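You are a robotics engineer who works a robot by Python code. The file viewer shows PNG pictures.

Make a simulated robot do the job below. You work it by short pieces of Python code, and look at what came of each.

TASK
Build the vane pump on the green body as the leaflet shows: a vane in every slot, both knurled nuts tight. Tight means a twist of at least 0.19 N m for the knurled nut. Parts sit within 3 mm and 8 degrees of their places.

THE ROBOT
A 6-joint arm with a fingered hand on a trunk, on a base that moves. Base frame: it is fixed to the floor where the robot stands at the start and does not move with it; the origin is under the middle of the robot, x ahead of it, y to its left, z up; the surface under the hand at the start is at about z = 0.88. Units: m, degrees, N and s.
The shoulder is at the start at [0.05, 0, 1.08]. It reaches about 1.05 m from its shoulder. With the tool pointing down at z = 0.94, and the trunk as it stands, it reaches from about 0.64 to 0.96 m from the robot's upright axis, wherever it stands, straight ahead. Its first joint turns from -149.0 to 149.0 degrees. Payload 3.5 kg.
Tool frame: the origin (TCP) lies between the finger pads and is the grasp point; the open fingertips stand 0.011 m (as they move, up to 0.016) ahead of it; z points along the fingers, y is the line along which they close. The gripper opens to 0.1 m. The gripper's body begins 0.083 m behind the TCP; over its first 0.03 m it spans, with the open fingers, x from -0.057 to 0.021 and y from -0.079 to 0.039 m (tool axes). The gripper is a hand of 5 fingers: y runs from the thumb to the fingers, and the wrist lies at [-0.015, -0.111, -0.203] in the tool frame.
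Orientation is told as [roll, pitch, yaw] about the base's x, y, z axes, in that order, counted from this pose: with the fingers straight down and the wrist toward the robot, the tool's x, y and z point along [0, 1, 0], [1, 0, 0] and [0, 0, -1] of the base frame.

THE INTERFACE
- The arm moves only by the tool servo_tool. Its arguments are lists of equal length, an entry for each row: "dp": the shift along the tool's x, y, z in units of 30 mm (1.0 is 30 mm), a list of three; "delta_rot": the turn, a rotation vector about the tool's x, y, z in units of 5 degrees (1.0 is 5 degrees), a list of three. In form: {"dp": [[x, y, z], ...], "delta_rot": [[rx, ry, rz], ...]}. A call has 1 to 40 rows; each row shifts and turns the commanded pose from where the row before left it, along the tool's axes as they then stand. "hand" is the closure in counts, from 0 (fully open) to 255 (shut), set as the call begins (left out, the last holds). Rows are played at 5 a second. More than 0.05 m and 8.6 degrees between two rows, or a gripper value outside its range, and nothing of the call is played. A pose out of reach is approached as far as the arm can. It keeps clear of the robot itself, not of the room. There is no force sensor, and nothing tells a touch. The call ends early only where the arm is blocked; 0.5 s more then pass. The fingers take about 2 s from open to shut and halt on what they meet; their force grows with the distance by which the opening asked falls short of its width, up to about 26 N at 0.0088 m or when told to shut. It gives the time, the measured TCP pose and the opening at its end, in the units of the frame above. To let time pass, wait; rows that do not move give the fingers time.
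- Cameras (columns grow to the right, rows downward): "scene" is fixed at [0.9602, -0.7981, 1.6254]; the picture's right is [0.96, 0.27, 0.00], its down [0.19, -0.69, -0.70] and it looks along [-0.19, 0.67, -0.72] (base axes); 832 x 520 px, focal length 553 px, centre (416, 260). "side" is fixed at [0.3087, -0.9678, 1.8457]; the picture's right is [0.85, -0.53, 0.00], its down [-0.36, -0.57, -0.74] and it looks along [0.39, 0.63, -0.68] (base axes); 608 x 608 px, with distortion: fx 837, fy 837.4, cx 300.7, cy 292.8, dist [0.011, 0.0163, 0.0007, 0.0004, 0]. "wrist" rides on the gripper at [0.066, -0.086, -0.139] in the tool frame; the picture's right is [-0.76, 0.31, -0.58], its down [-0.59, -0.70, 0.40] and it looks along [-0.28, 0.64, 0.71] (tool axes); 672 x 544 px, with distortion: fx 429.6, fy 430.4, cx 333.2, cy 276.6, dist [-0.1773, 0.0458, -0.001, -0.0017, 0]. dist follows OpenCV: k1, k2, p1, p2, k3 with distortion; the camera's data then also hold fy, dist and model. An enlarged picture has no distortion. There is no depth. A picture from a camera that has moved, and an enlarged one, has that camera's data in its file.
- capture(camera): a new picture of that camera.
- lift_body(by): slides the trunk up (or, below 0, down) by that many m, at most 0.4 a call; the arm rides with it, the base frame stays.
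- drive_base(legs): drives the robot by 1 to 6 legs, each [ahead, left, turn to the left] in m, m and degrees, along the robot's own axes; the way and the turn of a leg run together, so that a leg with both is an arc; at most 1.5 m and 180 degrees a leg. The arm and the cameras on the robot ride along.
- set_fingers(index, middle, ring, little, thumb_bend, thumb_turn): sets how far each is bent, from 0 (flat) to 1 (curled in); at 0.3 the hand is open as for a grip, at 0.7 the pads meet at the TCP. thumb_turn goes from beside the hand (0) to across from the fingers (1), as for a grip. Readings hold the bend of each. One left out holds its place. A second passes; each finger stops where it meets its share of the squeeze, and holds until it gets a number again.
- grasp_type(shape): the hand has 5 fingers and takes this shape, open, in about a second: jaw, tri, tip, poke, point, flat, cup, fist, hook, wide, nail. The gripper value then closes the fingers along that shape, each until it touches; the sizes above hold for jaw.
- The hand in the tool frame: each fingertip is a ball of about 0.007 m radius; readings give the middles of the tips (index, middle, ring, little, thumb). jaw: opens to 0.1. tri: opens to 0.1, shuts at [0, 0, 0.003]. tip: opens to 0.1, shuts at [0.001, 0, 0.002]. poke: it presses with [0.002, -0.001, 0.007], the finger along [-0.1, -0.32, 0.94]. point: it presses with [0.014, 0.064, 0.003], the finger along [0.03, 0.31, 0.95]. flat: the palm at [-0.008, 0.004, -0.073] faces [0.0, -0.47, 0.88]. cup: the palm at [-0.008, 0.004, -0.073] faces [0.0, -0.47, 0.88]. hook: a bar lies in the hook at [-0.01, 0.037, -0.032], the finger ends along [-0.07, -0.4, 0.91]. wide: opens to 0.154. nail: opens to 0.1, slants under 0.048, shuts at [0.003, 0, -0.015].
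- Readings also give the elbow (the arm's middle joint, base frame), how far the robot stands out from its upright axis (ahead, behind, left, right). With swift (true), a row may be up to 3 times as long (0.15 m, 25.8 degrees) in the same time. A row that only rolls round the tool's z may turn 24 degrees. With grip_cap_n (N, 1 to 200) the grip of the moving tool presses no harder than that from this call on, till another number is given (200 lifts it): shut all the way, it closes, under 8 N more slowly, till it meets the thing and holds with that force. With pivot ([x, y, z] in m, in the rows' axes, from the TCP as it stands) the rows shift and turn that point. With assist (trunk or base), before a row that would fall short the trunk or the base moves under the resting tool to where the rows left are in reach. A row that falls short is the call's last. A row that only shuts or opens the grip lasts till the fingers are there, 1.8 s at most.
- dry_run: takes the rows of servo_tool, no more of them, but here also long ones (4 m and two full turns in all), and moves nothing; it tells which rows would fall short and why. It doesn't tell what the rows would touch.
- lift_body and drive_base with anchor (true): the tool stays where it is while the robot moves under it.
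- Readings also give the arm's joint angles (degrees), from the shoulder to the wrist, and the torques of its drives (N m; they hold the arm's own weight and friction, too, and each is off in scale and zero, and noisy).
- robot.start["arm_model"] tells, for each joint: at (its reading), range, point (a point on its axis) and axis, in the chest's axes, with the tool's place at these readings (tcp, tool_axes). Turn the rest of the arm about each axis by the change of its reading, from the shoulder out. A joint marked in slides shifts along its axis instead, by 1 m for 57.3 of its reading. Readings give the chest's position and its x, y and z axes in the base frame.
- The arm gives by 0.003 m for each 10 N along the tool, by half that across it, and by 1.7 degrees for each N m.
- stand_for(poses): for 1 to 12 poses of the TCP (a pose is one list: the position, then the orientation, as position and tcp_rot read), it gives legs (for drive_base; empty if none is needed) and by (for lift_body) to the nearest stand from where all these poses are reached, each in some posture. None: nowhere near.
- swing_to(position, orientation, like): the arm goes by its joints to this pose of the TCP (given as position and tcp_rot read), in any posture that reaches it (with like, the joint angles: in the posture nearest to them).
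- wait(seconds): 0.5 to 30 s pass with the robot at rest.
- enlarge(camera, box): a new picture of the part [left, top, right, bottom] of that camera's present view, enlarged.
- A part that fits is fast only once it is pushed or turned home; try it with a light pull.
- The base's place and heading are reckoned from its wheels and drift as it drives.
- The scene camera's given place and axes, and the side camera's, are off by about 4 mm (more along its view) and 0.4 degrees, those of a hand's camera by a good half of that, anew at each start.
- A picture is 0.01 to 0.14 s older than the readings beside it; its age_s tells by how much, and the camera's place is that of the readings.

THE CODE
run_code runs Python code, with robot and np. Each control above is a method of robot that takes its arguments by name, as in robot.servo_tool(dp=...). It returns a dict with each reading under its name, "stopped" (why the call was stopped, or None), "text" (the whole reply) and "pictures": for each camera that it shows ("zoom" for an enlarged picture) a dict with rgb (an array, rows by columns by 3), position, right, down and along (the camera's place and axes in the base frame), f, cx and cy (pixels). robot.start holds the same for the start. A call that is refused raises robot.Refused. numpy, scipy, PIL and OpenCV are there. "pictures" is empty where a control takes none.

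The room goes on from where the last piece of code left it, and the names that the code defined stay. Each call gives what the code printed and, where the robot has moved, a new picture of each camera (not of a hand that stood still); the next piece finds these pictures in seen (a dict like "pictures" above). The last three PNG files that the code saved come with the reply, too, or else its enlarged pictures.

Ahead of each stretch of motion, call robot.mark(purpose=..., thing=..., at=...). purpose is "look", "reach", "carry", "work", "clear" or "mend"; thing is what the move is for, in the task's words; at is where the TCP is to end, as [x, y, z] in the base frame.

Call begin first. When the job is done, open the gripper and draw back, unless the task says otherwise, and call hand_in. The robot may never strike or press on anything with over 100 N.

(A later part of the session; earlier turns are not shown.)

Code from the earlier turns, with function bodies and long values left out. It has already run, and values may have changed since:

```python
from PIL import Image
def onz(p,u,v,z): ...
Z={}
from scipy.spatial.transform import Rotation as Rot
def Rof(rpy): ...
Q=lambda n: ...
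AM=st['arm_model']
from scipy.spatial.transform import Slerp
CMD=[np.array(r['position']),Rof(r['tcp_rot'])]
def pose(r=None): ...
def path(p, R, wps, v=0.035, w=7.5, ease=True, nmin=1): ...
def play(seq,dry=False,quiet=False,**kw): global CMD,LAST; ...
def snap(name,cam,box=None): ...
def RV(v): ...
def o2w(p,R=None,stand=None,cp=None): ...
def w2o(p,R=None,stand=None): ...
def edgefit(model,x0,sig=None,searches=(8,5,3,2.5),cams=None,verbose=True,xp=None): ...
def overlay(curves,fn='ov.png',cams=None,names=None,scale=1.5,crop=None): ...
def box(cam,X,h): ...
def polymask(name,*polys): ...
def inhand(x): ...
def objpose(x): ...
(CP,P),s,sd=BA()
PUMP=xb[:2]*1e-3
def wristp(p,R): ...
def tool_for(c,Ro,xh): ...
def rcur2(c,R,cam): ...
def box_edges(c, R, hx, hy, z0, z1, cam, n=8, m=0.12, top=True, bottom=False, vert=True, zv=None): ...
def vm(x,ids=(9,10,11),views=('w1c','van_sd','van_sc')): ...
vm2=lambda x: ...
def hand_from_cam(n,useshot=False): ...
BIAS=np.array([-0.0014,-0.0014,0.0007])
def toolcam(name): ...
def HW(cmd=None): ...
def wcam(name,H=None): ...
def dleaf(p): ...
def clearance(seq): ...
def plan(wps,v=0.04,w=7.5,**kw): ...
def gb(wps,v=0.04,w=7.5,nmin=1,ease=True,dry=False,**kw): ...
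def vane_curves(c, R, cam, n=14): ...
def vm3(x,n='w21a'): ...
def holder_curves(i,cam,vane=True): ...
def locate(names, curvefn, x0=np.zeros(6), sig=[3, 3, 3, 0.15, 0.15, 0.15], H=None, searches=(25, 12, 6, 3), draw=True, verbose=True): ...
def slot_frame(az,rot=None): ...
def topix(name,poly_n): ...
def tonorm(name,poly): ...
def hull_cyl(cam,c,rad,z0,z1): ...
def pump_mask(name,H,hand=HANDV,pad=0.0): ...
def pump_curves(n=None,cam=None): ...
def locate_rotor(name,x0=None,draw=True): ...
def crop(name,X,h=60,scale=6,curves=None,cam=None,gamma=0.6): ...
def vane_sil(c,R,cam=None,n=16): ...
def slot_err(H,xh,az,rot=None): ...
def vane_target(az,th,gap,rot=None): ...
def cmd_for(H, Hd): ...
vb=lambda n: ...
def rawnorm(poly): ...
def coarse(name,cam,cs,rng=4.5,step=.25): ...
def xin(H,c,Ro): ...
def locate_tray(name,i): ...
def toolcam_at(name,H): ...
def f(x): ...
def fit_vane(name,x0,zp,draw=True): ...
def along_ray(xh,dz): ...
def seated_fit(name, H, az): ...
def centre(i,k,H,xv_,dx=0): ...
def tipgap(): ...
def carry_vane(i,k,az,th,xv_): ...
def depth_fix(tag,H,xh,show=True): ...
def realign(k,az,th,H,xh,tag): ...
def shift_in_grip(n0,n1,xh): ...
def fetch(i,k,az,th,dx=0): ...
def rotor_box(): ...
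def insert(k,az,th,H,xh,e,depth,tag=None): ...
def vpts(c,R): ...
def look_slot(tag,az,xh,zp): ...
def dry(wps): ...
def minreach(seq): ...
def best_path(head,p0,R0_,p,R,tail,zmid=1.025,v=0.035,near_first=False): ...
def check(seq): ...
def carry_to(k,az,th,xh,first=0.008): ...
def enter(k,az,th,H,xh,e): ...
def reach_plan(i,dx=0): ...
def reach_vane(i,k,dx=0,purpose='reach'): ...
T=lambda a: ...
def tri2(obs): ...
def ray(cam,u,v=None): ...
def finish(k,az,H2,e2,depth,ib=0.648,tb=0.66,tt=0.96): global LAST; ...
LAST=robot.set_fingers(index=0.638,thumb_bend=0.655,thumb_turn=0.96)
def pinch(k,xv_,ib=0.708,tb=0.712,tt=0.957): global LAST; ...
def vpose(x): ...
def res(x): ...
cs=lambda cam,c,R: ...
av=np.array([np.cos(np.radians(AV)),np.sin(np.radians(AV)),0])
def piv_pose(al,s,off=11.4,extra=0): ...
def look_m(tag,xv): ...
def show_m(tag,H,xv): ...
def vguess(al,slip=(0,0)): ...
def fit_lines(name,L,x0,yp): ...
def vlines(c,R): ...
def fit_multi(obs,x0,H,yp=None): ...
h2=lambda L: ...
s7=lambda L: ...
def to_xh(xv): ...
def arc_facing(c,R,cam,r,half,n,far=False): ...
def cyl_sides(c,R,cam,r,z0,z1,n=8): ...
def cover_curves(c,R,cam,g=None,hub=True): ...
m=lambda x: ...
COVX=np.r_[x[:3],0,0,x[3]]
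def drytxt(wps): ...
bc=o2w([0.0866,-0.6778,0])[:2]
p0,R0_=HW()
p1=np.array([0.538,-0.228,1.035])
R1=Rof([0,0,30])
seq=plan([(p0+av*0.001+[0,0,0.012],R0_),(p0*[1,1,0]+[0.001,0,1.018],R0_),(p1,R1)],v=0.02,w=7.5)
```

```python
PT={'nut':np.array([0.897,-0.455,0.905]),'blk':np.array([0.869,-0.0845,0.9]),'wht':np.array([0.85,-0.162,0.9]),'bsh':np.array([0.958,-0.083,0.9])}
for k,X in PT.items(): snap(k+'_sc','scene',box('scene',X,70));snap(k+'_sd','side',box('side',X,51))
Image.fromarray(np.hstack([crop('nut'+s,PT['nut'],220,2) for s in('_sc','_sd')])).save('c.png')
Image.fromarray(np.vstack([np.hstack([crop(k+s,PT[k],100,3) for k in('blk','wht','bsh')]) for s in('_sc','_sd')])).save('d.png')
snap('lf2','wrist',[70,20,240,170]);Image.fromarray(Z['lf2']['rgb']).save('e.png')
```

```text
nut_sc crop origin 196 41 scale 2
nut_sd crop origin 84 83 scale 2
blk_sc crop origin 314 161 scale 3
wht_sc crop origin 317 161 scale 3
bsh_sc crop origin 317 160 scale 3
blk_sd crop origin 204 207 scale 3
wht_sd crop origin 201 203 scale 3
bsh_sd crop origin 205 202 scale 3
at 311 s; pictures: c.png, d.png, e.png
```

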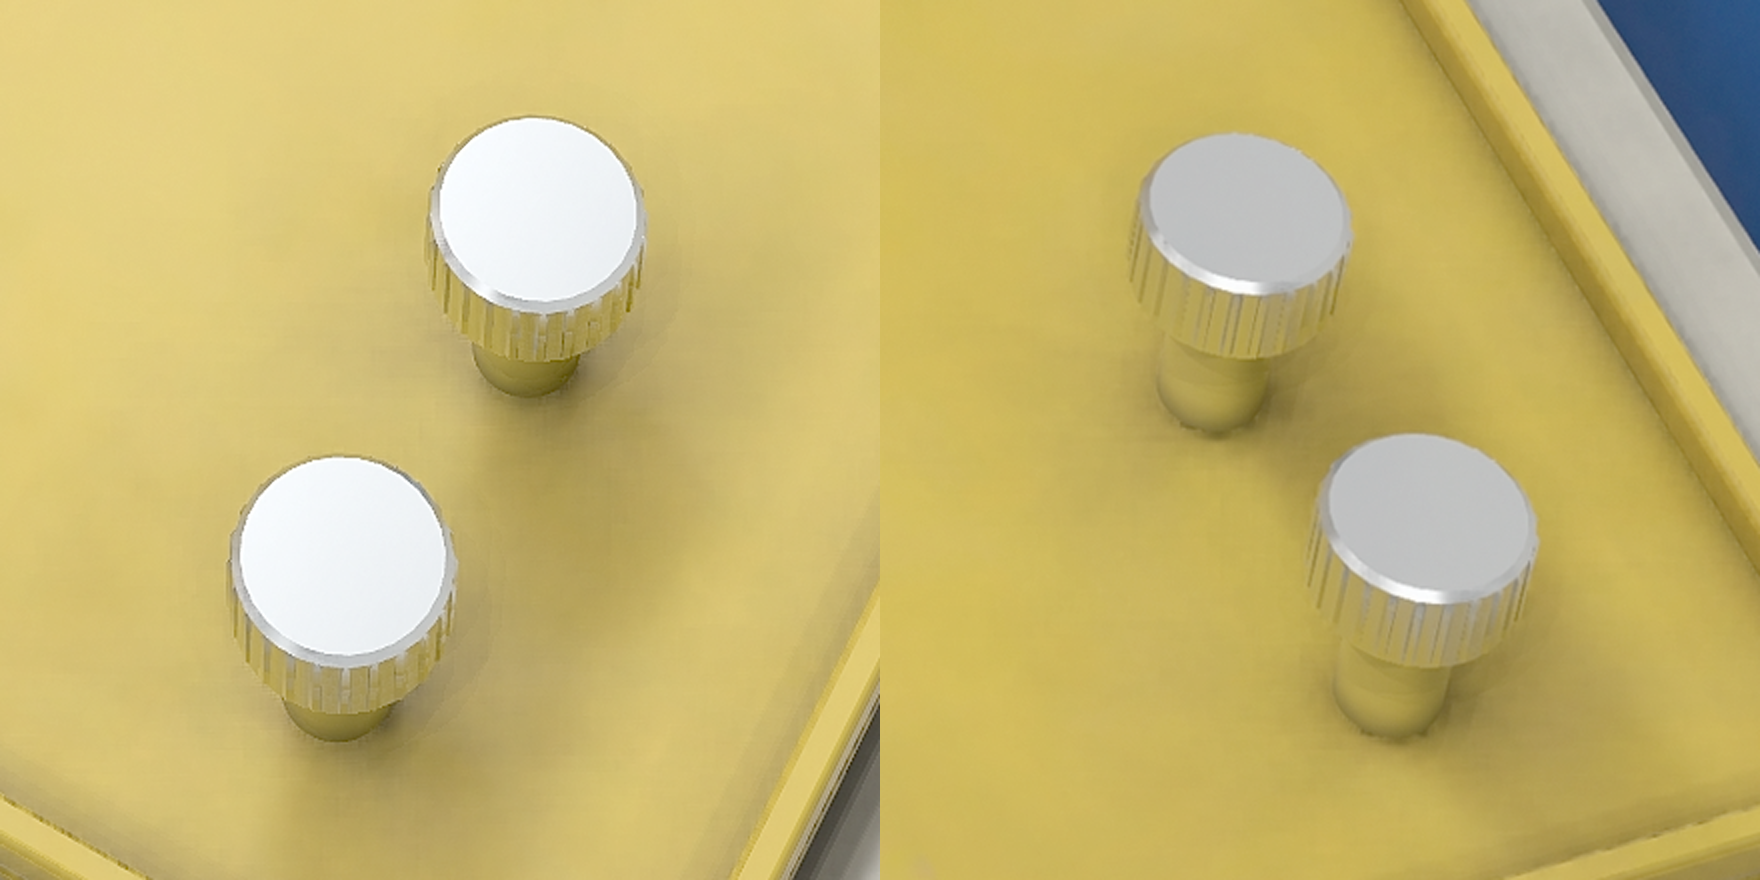

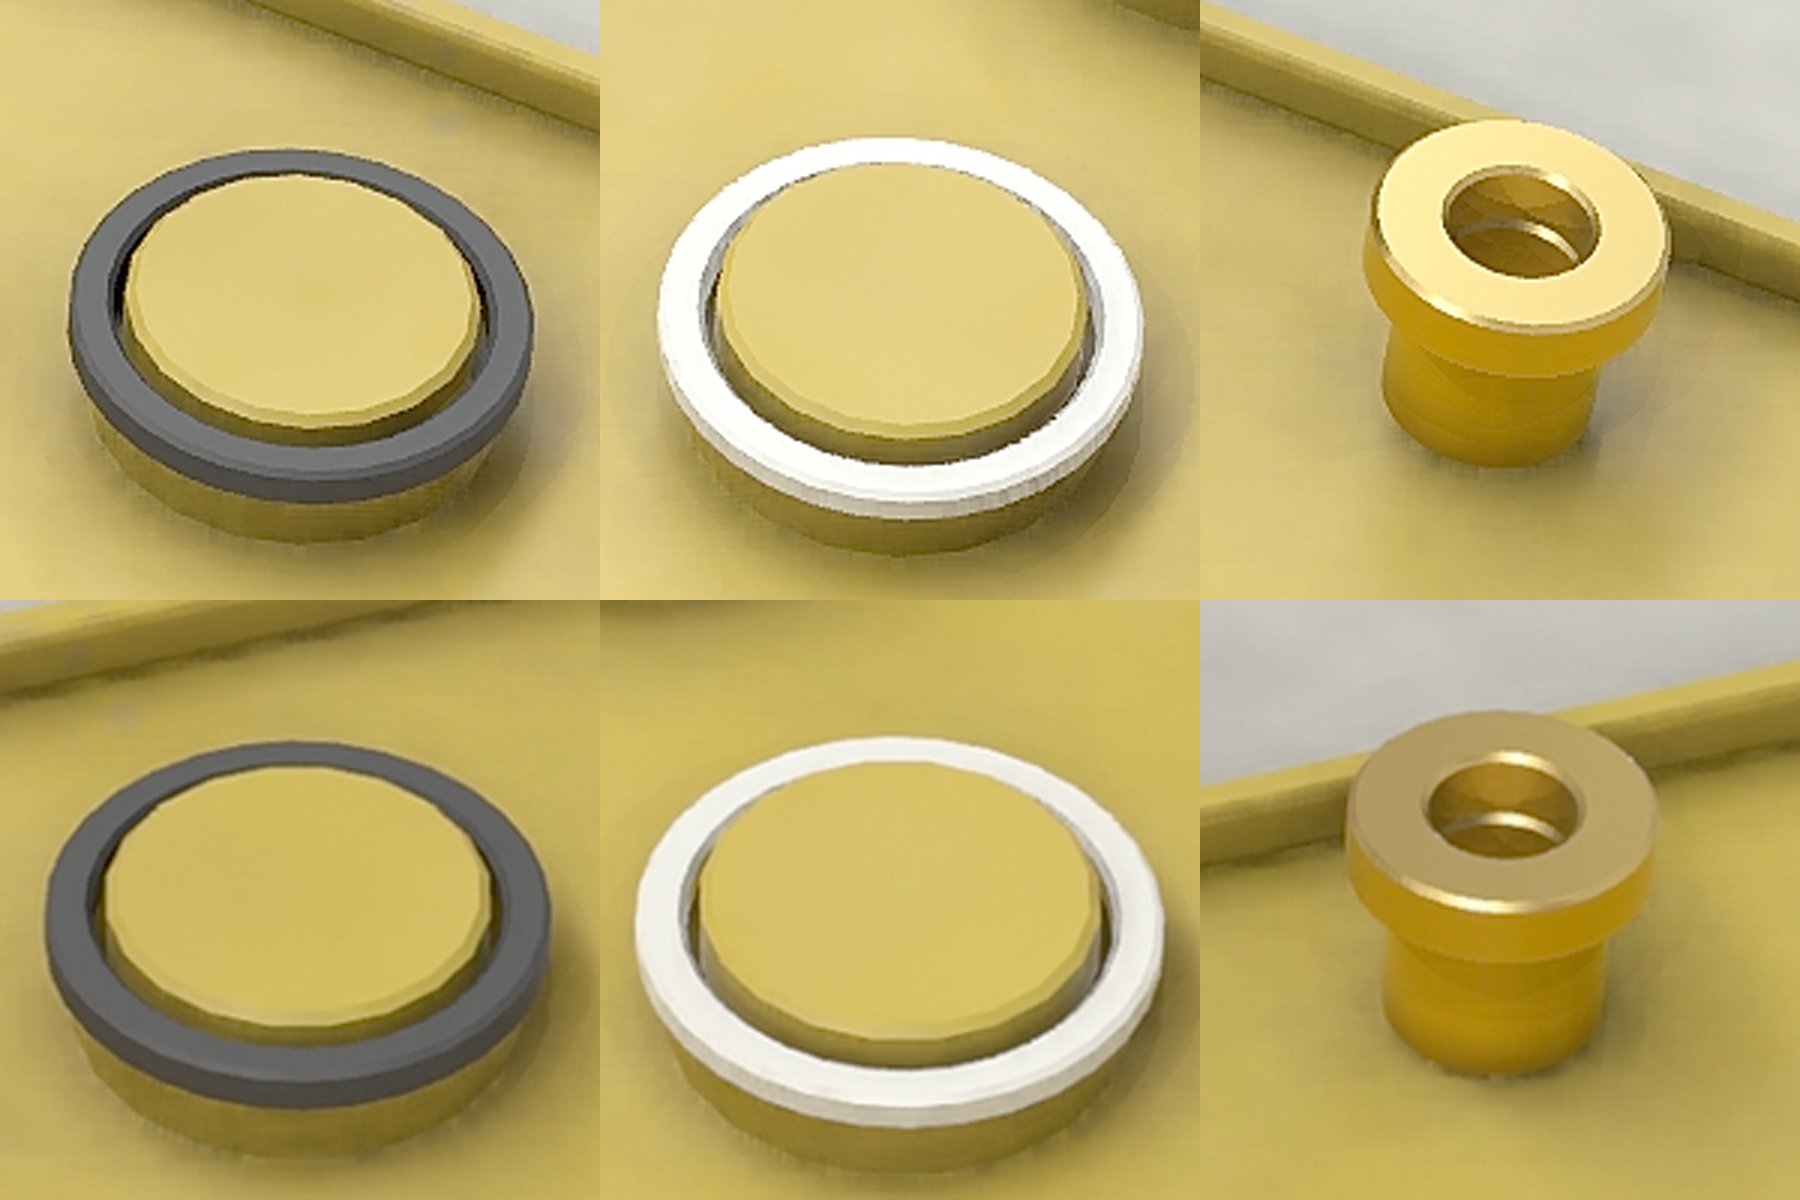

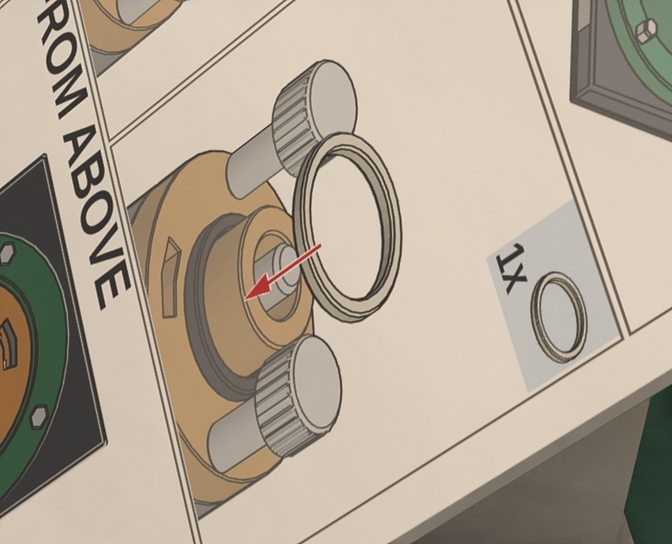

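```python
def nut_curves(c,R,cam,g=None,stem=True):
    Rt,Rh,Hh,Rs,Ht=NUT if g is None else g;up=R[:,2]*1e-3
    o=[arc_facing(c,R,cam,Rt,178,60),arc_facing(c-up*(Hh-.5),R,cam,Rh-.3,70,24)]+cyl_sides(c,R,cam,Rh,-Hh,-1.2)
    if stem: o+=[arc_facing(c-up*(Ht-.4),R,cam,Rs,65,14)]+cyl_sides(c,R,cam,Rs,-Ht,-Ht+7,5)
    return o
names=['nut_sc','nut_sd'];cams={n:Q(n) for n in names}
m=lambda x:[(n,cv) for n in names for k in(0,3) for cv in nut_curves(x[k:k+3]*1e-3,np.eye(3),cams[n],x[6:])]
x=edgefit(m,[902.5,-431.5,920,891,-478,920,11.8,13,12,6.8,34],sig=[5]*11,cams=cams,searches=(8,5,3,2.5));NUT=x[6:].copy();NUTP=[x[:3]*1e-3,x[3:6]*1e-3]
im1=np.hstack([crop(n,PT['nut'],200,2,[cv for nn,cv in m(x) if nn==n]) for n in names]);Image.fromarray(im1).save('c.png')
def oring_curves(c,R,cam,g):
    Ro,Ri,T=g;up=R[:,2]*1e-3
    return [arc_facing(c-up*.6,R,cam,Ro-.2,88,50,True),arc_facing(c-up*(T-.6),R,cam,Ro-.2,75,40),arc_facing(c-up*.2,R,cam,Ri+.4,80,40)]
def peg_curves(c,R,cam,g):
    Rp,Rb,zb=g;return [arc_facing(c-[0,0,.0003],R,cam,Rp-.3,60,30,True),arc_facing(c-[0,0,.0008],R,cam,Rp,70,30),arc_facing(np.r_[c[:2],zb*1e-3],R,cam,Rb,55,30)]
OR={};ims=[]
for k in('blk','wht'):
    names=[k+'_sc',k+'_sd'];cams={n:Q(n) for n in names}
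    m=lambda x:[(n,cv) for n in names for cv in oring_curves(x[:3]*1e-3,np.eye(3),cams[n],x[3:6])+peg_curves(x[6:9]*1e-3,np.eye(3),cams[n],[x[9],x[10],885.4])]
    p_=PT[k]*1e3;x=edgefit(m,[p_[0],p_[1],898.5,24,19.8,4,p_[0],p_[1],900,18.5,22.5],sig=[4,4,2,2,2,1.5,4,4,2,2,2],cams=cams,searches=(6,4,3,2.5));OR[k]=x
    ims.append([crop(n,PT[k],100,3,[cv for nn,cv in m(x) if nn==n]) for n in names])
def bush_curves(c,R,cam,g=None):
    Rf,Tf,Ri,Rs,Ht=BUSH if g is None else g;up=R[:,2]*1e-3
    return [arc_facing(c-up*.4,R,cam,Rf-.1,88,40,True),arc_facing(c-up*.7,R,cam,Rf,70,24),arc_facing(c-up*(Tf-.4),R,cam,Rf-.1,70,30),arc_facing(c,R,cam,Ri+.6,80,20),arc_facing(c-up*(Ht-.4),R,cam,Rs-.1,65,20)]+cyl_sides(c,R,cam,Rs,-Ht,-Ht+8,6)
names=['bsh_sc','bsh_sd'];cams={n:Q(n) for n in names}
m=lambda x:[(n,cv) for n in names for cv in bush_curves(x[:3]*1e-3,np.eye(3),cams[n],x[3:])]
x=edgefit(m,[958,-83,911,16,7,7.4,11.2,25],sig=[4]*8,cams=cams,searches=(8,5,3,2.5));BUSH=x[3:].copy();BUSHP=x[:3]*1e-3
ims.append([crop(n,PT['bsh'],100,3,[cv for nn,cv in m(x) if nn==n]) for n in names])
Image.fromarray(np.vstack([np.hstack([i[j] for i in ims]) for j in(0,1)])).save('d.png')
```

```text
fit [ 902.53 -431.84  920.72  891.11 -478.48  920.84   11.46   12.07   14.62    5.98   36.25] n 460 of 496 medabs 0.32 sd [0.03 0.05 0.08 0.03 0.05 0.08 0.02 0.04 0.12 0.06 0.16]
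nut_sc crop origin 216 61 scale 2
nut_sd crop origin 104 103 scale 2
fit [869.21 -83.86 898.66  24.07  19.49   4.85 869.27 -83.85 900.38  18.11  23.53] n 438 of 440 medabs 0.29 sd [0.04 0.09 0.12 0.06 0.07 0.17 0.07 0.15 0.15 0.04 0.15]
blk_sc crop origin 314 161 scale 3
blk_sd crop origin 204 207 scale 3
fit [ 850.19 -161.67  897.87   24.03   19.44    4.03  850.2  -161.68  898.67   19.98   23.27] n 439 of 440 medabs 0.29 sd [0.04 0.08 0.12 0.06 0.07 0.18 0.06 0.13 0.14 0.04 0.12]
wht_sc crop origin 317 161 scale 3
wht_sd crop origin 201 203 scale 3
fit [958.45 -82.43 911.34  14.78   7.75   7.24  10.69  26.07] n 287 of 292 medabs 0.40 sd [0.05 0.1  0.11 0.04 0.11 0.08 0.07 0.15]
bsh_sc crop origin 317 160 scale 3
bsh_sd crop origin 205 202 scale 3
at 311 s; pictures: c.png, d.png
```

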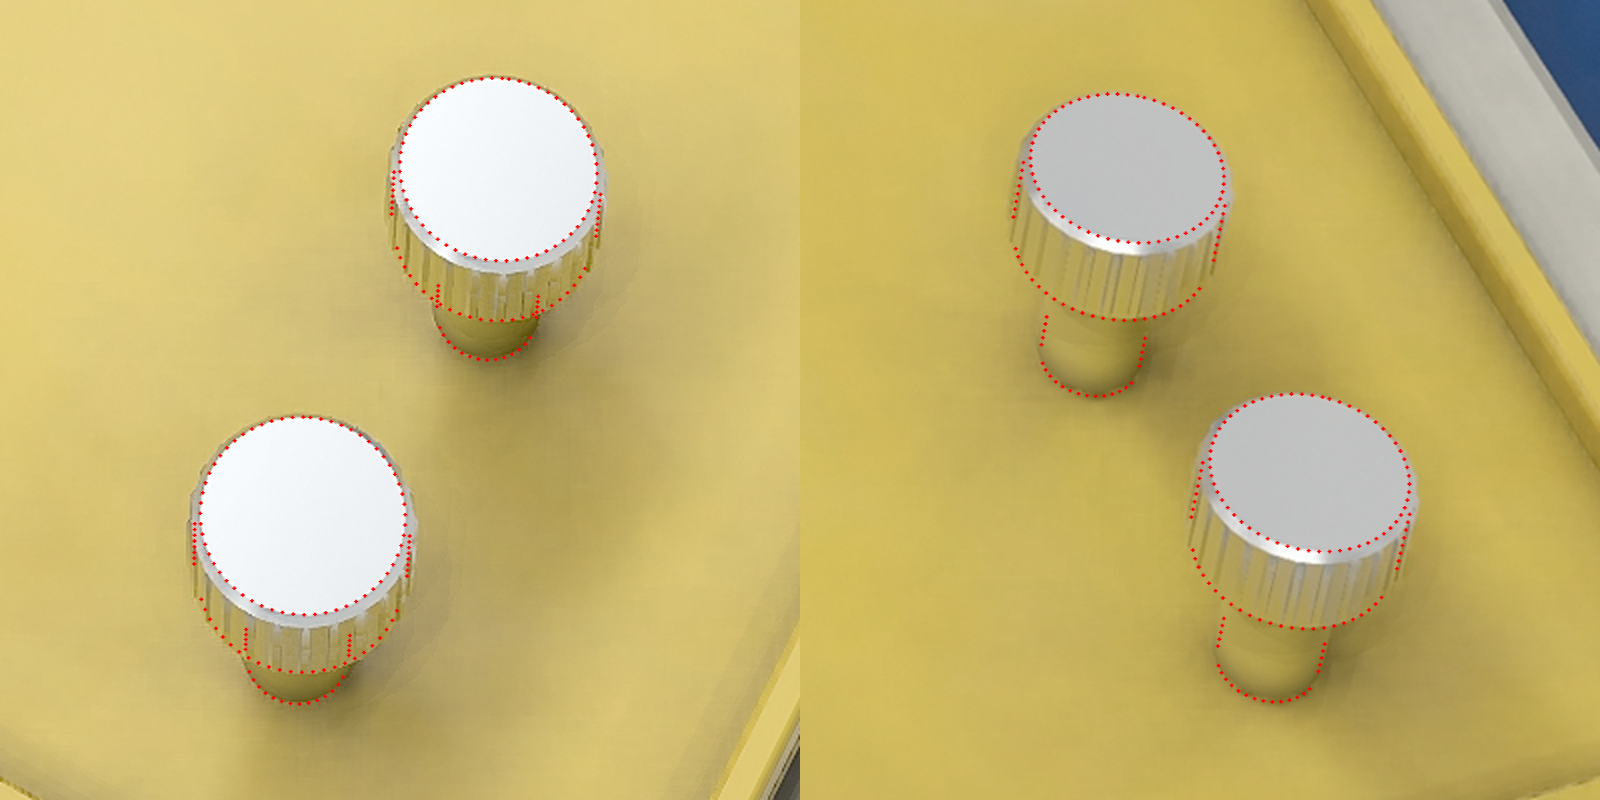

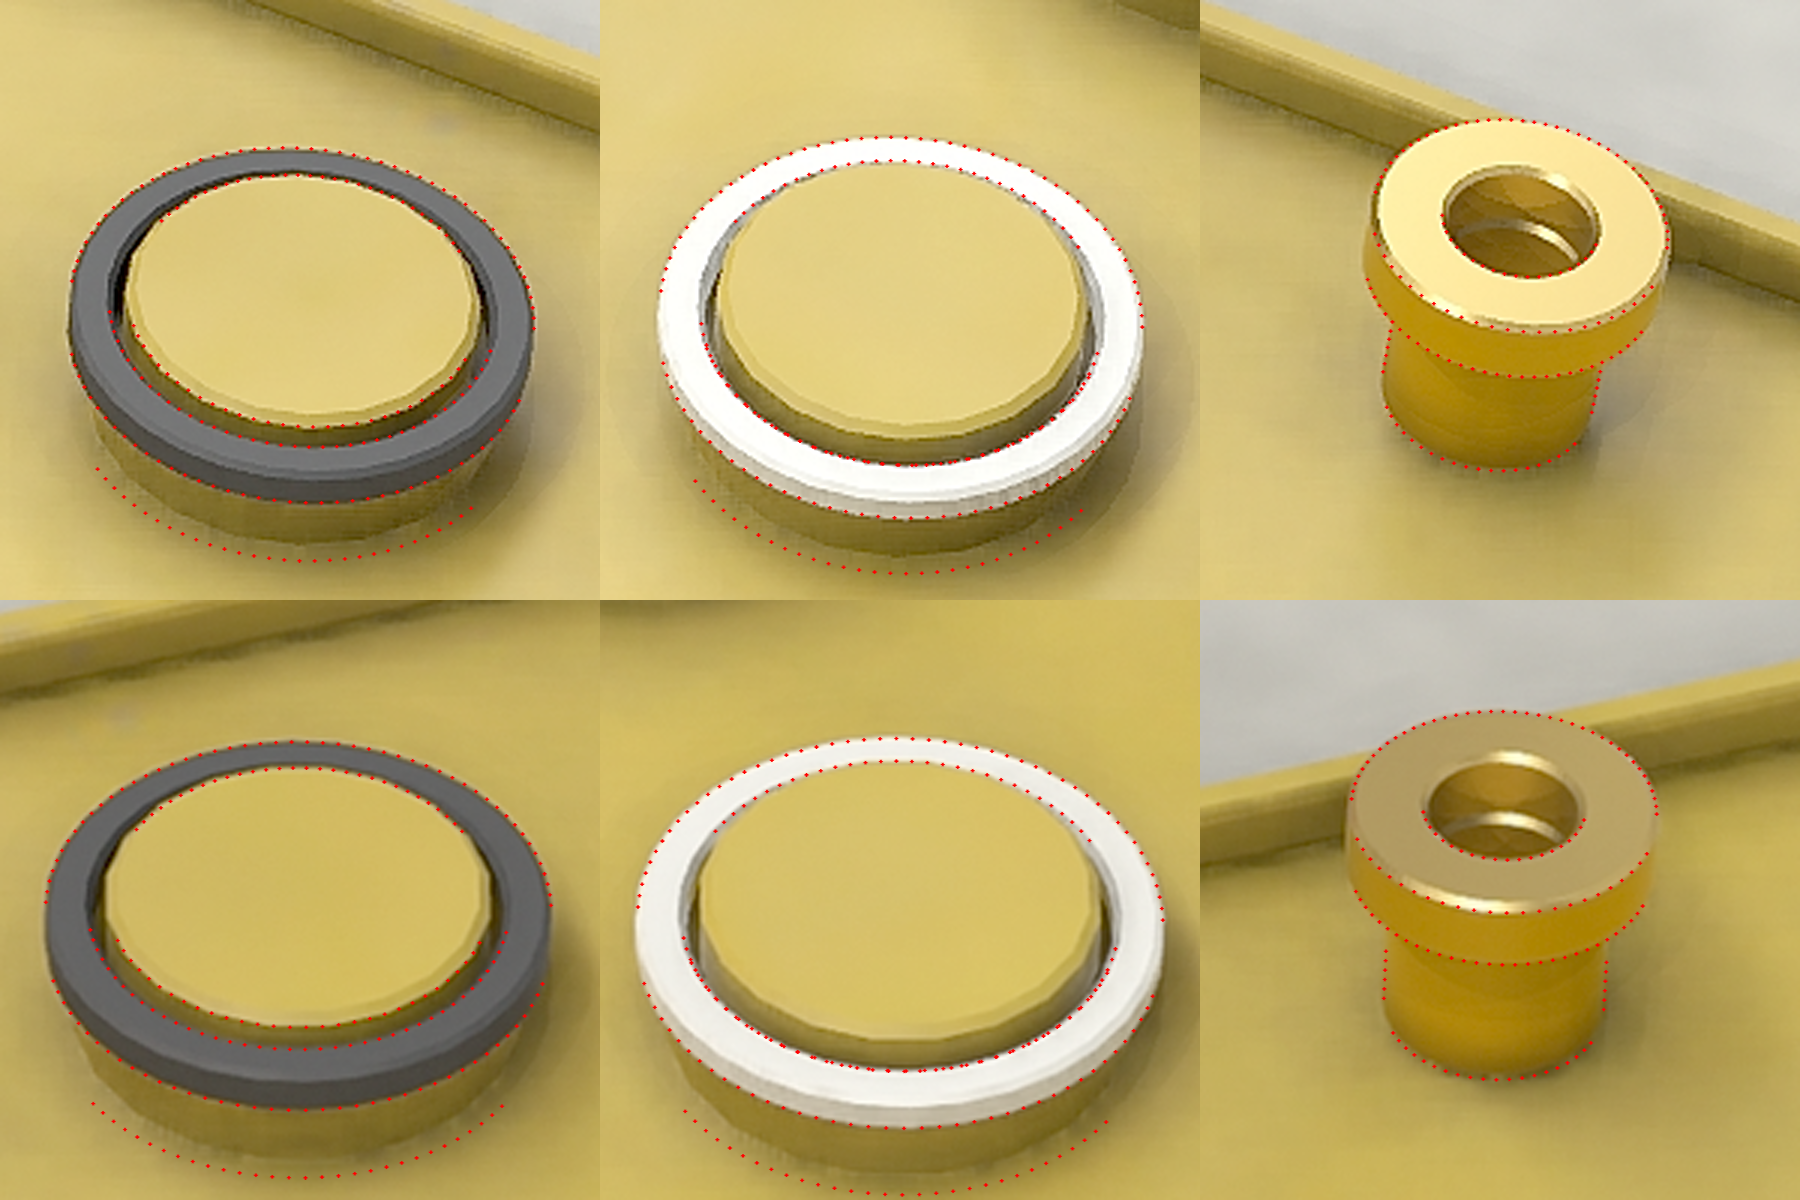

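```python
NUT=np.array([11.46,12.7,13.4,6.3,35.3])
b0=np.array(LAST['robot x, y, heading']);print(b0)
Rb=RV([0,0,b0[2]])[:2,:2];l1=Rb.T@np.array([0.135,-0.125]);l2=Rb.T@np.array([0.248,-0.052])
robot.mark(purpose='reach',thing='cover plate',at=(pose()[0]+[0.383,-0.177,0]).tolist())
r=robot.drive_base(legs=[[float(l1[0]),float(l1[1]),0],[float(l2[0]),float(l2[1]),0]]);LAST=r;print(r['text'])
b1=np.array(r['robot x, y, heading']);dR=RV([0,0,b1[2]-b0[2]])
CMDold=[CMD[0].copy(),CMD[1].copy()]
CMD=[dR@(CMD[0]-[b0[0],b0[1],0])+[b1[0],b1[1],0],dR@CMD[1]]
p,R=pose();print('measured minus carried command',np.round((p-CMD[0])*1e3,1),np.round(np.degrees(Rot.from_matrix(R@CMD[1].T).as_rotvec()),2))
CP['st2']=CP['st1'].copy();STAND=2;SH=np.array([b1[0]+0.05*np.cos(np.radians(b1[2])),b1[1]+0.05*np.sin(np.radians(b1[2])),r['chest position'][2]])
```

```text
[ 0.0866 -0.6778 -1.    ]
time_s: 315.6
position: [0.6098, -0.2802, 1.0359]
tcp_rot: [-0.2, 0.0, 30.0]
grip_width: 0.011
shape: fingers
bend: [0.66, 1.0, 0.99, 1.0, 0.67, 0.99]
fingertips: [[0.0058, 0.0111, 0.0025], [-0.0094, -0.0189, -0.0447], [-0.0233, -0.0223, -0.049], [-0.0323, -0.0184, -0.0562], [0.0051, -0.0138, 0.004]]
joint angles: [-52.5, 97.8, 0.0, 1.6, -14.4, -63.5, 24.0]
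joint torques: [-0.17, 14.99, -0.83, 3.32, -0.12, 0.82, -0.07]
elbow: [0.458, -0.4287, 1.2278]
trunk travel left (down, up): [-0.666, 0.044]
robot x, y, heading: [0.1566, -0.7414, -0.8]
stands out: [0.496, 0.334, 0.51, 0.31]
chest position: [0.1572, -0.7412, 1.171]
chest axes: [[0.9998, -0.0179, -0.0002], [0.0179, 0.9998, -0.0017], [0.0002, 0.0017, 1.0]]
stopped in leg 1: the robot was blocked (the scanner: something stands in the base's way); the commanded pose is now the measured one
measured minus carried command [ 0.5 -2.6  1.6] [-0.32 -0.21  0.08]
at 316 s; pictures: scene, wrist, side
```

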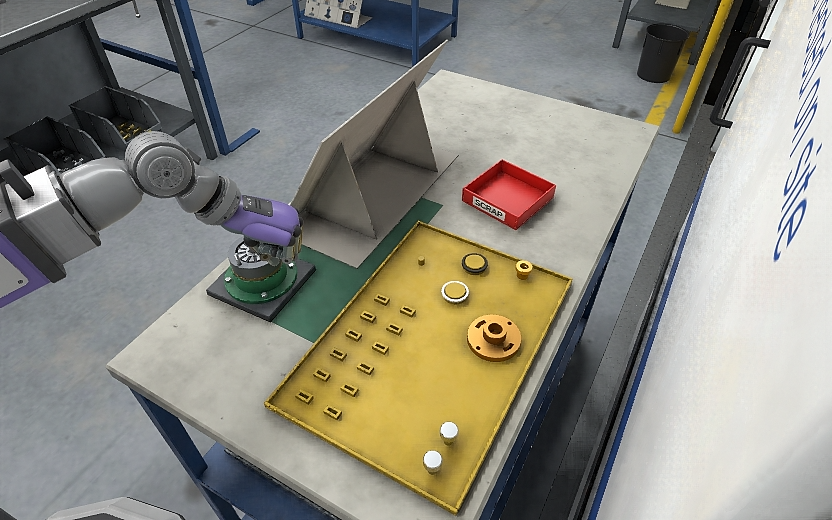

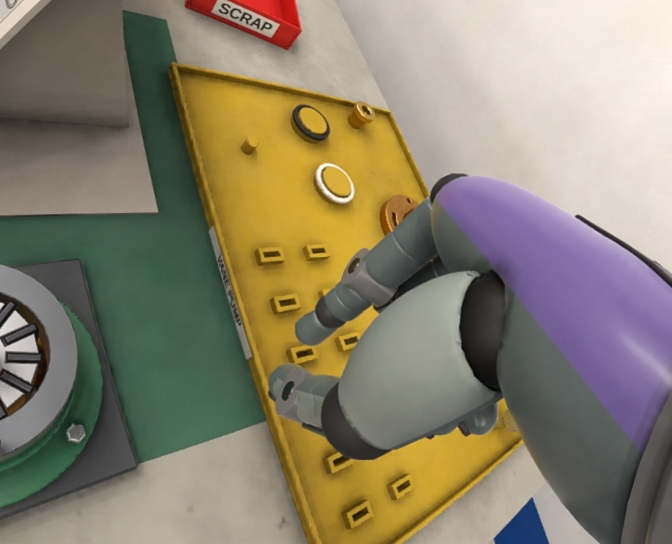

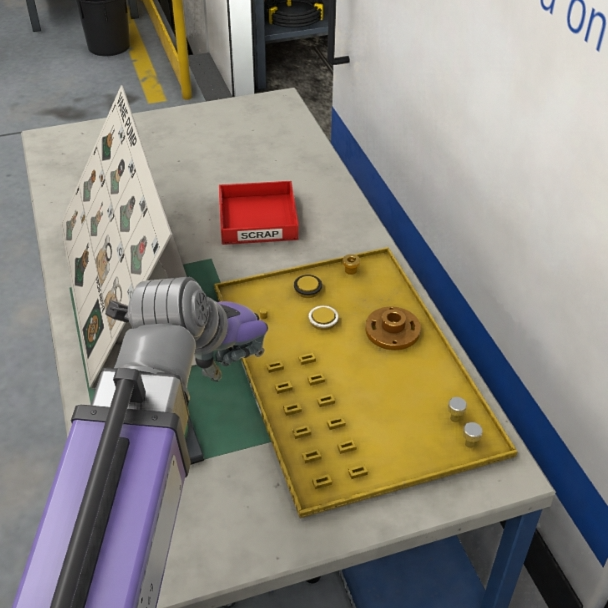

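```python
CMD=[pose()[0].copy(),pose()[1].copy()]
print(AM['range'],SH)
XC=np.array([0,0,13.5,0,0,0.])
YP=3.0;pc=COVX[:3]*1e-3+[0,0,0.0135];Rc=Rof([0,0,YP])
p0,R0_=HW();sl=lambda f:Slerp([0,1],Rot.from_matrix([R0_,Rc]))([f]).as_matrix()[0]
wps=[(p0+(pc-p0)*[.55,.55,.2],sl(.6)),(pc+[-0.008,0,0.05],Rc),(pc+[0,0,0.025],Rc),(pc+[0,0,0.004],Rc)]
seq=plan(wps,v=0.04);seq+=[seq[-1]];print(len(seq),clearance(seq),max(np.linalg.norm(wristp(p,R)-SH) for p,R in seq));check(seq)
print(dry([(pc,Rc)]),dry([(np.r_[PUMP,1.04],25),(np.r_[PUMP,0.988],25)]))
```

```text
[[-147.0, 147.0], [38.0, 138.0], [0.0, 0.0], [0.0, 19.0], [-164.0, 164.0], [-115.0, 115.0], [-172.0, 172.0]] [ 0.2066 -0.7421  1.171 ]
13 (np.float64(0.06636157745071178), (4, 0)) 0.7941133818182866
every row is in reach every row is in reach
at 316 s; pictures: scene, wrist, side
```

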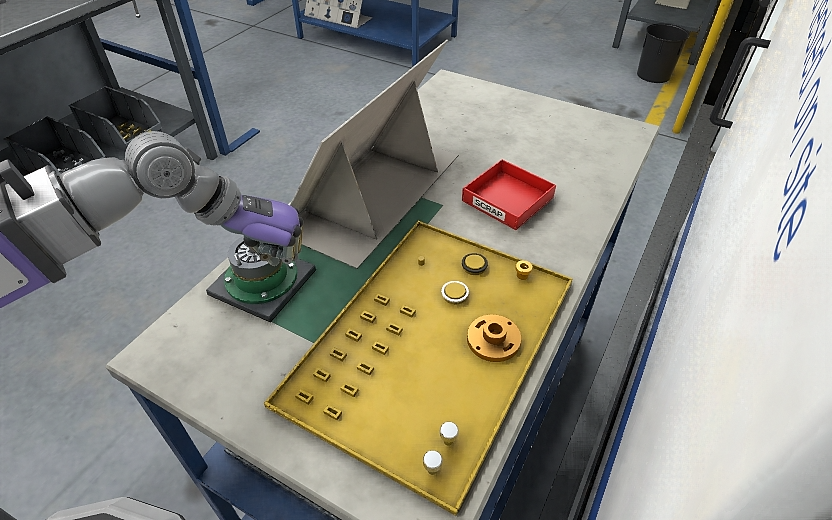

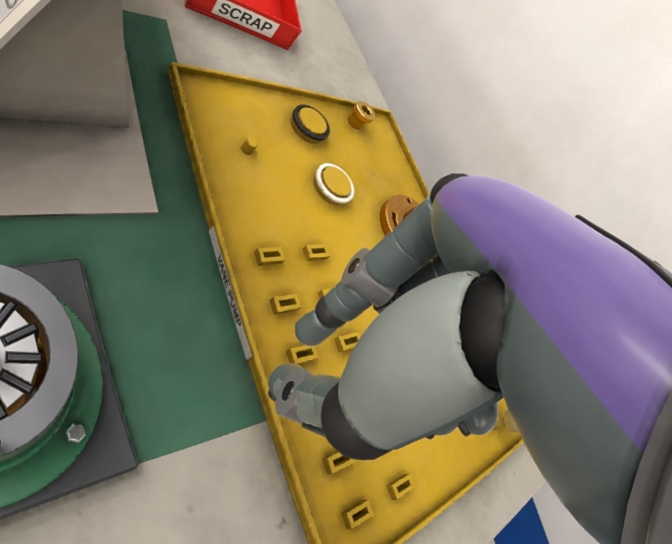

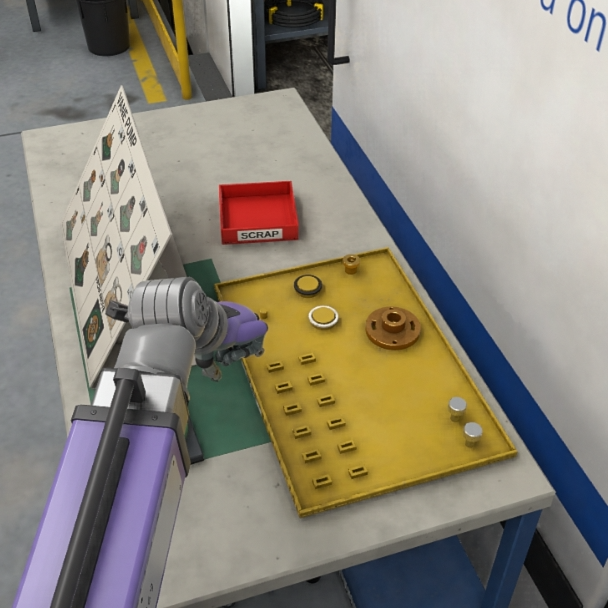

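```python
robot.mark(purpose='reach',thing='cover plate',at=w2o(pc).tolist())
LAST=robot.grasp_type(shape='tri')
r=play(seq,hand=112,grip_cap_n=200);print(r['fingertips'],r['grip_width'],r['joint angles'])
snap('cv1','wrist',[150,230,450,473]);H=HW();cam=wcam('cv1',H)
overlay([('cv1',cv) for cv in cover_curves(*objpose(COVX),cam)],'ov.png',cams={'cv1':cam})
```

```text
t 320.3 pos [ 0.9381 -0.2265  0.916 ] rot [0.0, 0.1, 2.9] err mm [2.1 1.  1.7] deg [-0.15 -0.01  0.18] w 0.0565 stop None
[[0.0093, 0.0347, 0.0042], [-0.0085, 0.0346, 0.0039], [-0.0241, -0.0167, -0.041], [-0.0328, -0.0157, -0.0484], [0.0001, -0.0364, 0.0029]] 0.0565 [-39.7, 86.3, 0.0, 18.0, -24.5, -57.3, 43.8]
at 320 s; pictures: scene, wrist, side, ov.png
```

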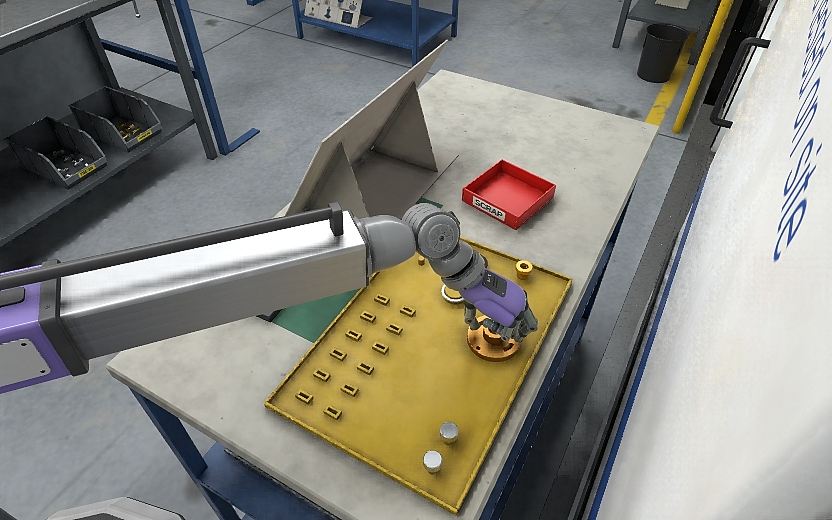

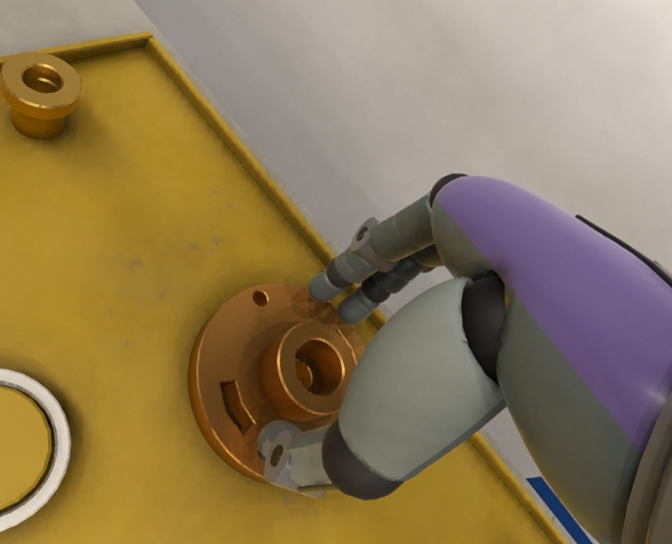

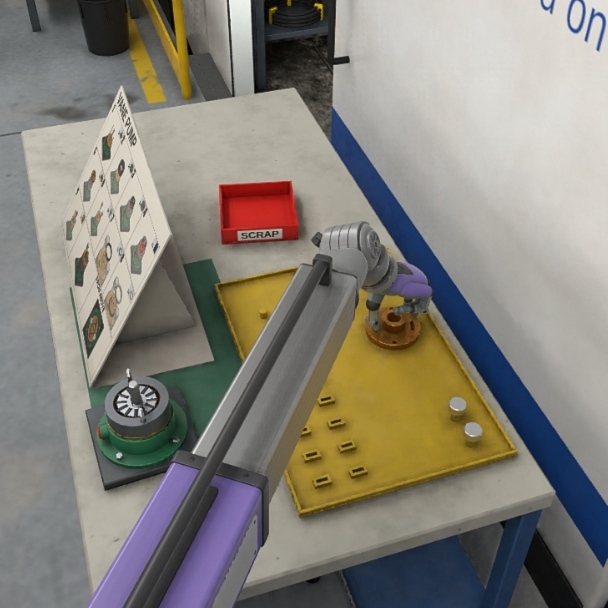

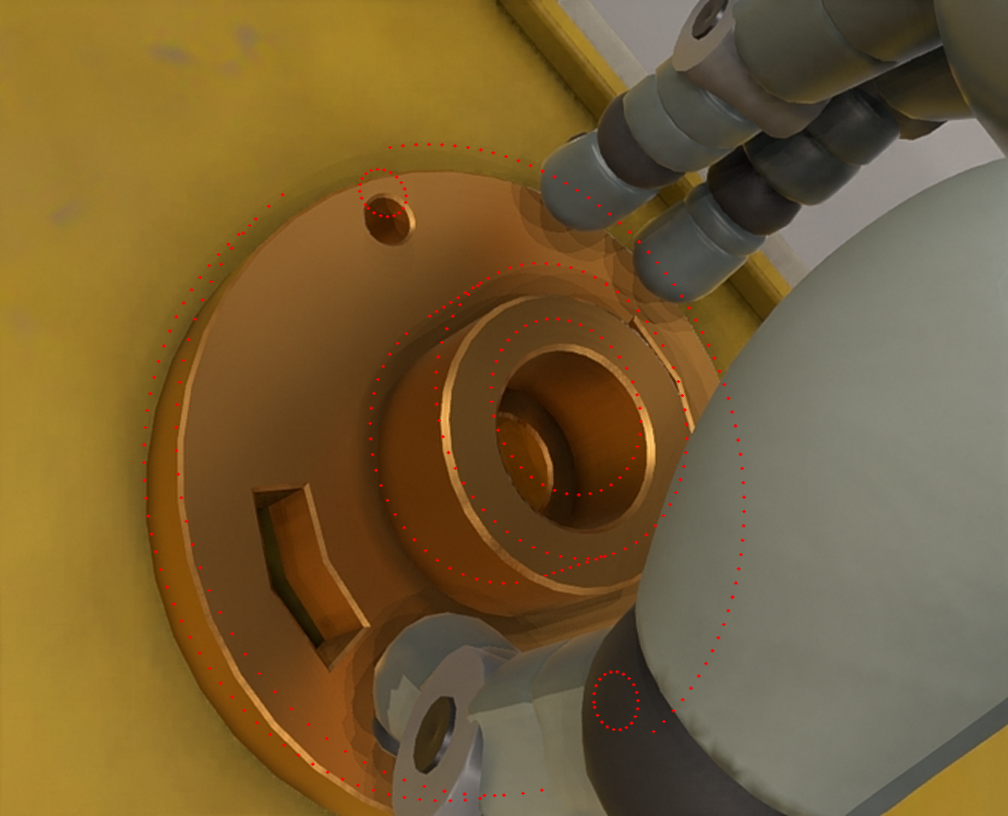

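```python
def tonorm(name,pts): return (np.array(pts,float)-[Z[name]['cx'],Z[name]['cy']])/Z[name]['f']
M1=[tonorm('cv1',np.array(p_)/1.5) for p_ in([(525,120),(520,225),(625,310),(690,320),(1008,200),(1008,0),(660,0)],[(1008,140),(760,300),(680,420),(625,590),(520,635),(440,600),(355,680),(375,816),(1008,816)])]
polymask('cv1',*[topix('cv1',m_) for m_ in M1])
cf=lambda n,cam:cover_curves(*objpose(COVX),cam)
x0=coarse('cv1',cam,cf('cv1',cam),rng=7,step=.35)
xl,H=locate(['cv1'],cf,x0=x0,sig=[4,4,3,.15,.15,.3],searches=(8,5,3));print(xin(H,*objpose(COVX)))
```

```text
fit [ 3.5   2.51 -0.32  0.09 -0.03  0.07] n 216 of 334 medabs 0.39 sd [0.05 0.04 0.11 0.1  0.09 0.14]
[ -2.3483  -3.64    17.1756   0.0345  -0.0889 -35.7439]
at 320 s; pictures: ov.png
```

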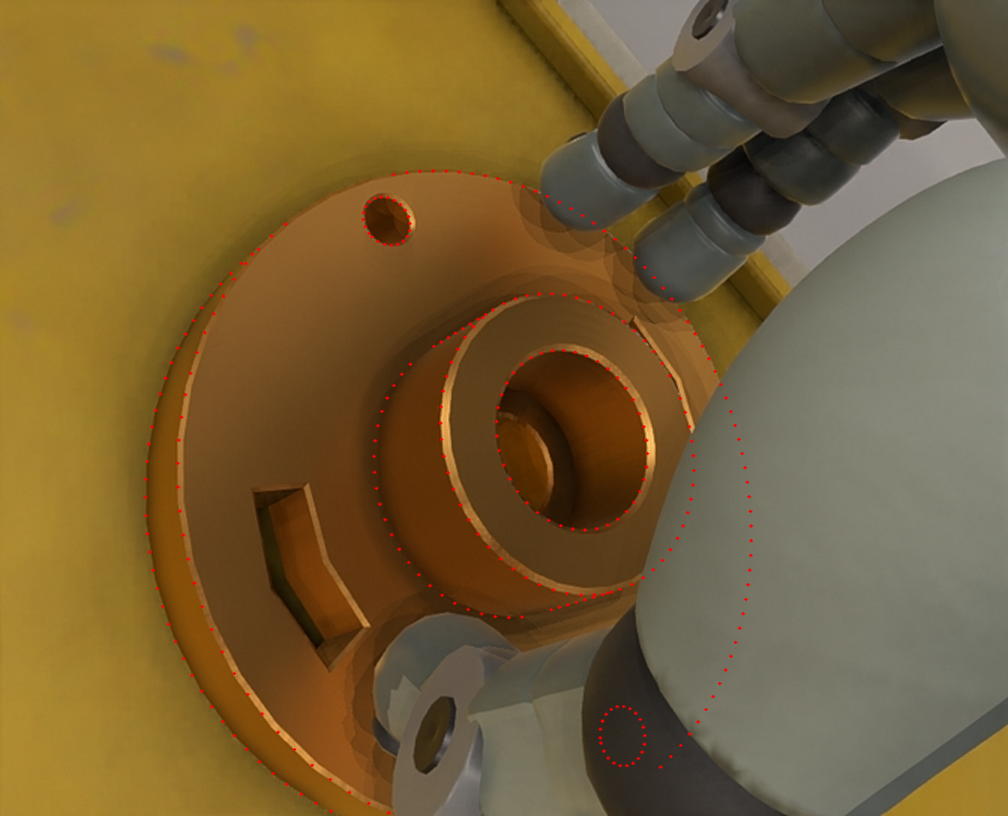

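```python
BIAS=BIAS+np.array([0.0033,0.0023,-0.0001])
Hd=tool_for(*objpose(COVX),np.array([0.3,0,13.3,0,0,-35.74]));c1=cmd_for(H,Hd)
seq=path(CMD[0],CMD[1],[(c1[0]+[0,0,0.0015],c1[1]),c1],0.004,2,ease=False)
r=play(seq,hand=135)
r=play([tuple(CMD)]*2,hand=255);print(r['fingertips'],r['grip_width'])
snap('cv2','wrist',[150,230,450,473]);q=toolcam('cv2')
overlay([('cv2',cv) for cv in cover_curves(*inhand(np.array([0.3,0,13.3,0,0,-35.74])),q)],'ov.png',cams={'cv2':q})
```

```text
t 321.1 pos [ 0.9342 -0.2295  0.9126] rot [0.0, 0.1, 2.5] err mm [1.7 0.8 2.2] deg [-0.06 -0.04 -0.22] w 0.0493 stop None
t 322.8 pos [ 0.9338 -0.2287  0.9106] rot [0.0, 0.0, 2.3] err mm [1.3 1.6 0.2] deg [-0.06 -0.14 -0.42] w 0.0275 stop None
[[0.01, 0.0226, 0.0034], [-0.0097, 0.0216, 0.0034], [-0.0227, -0.0194, -0.0483], [-0.031, -0.0181, -0.0579], [0.0011, -0.0214, 0.0021]] 0.0275
at 323 s; pictures: scene, wrist, side, ov.png
```

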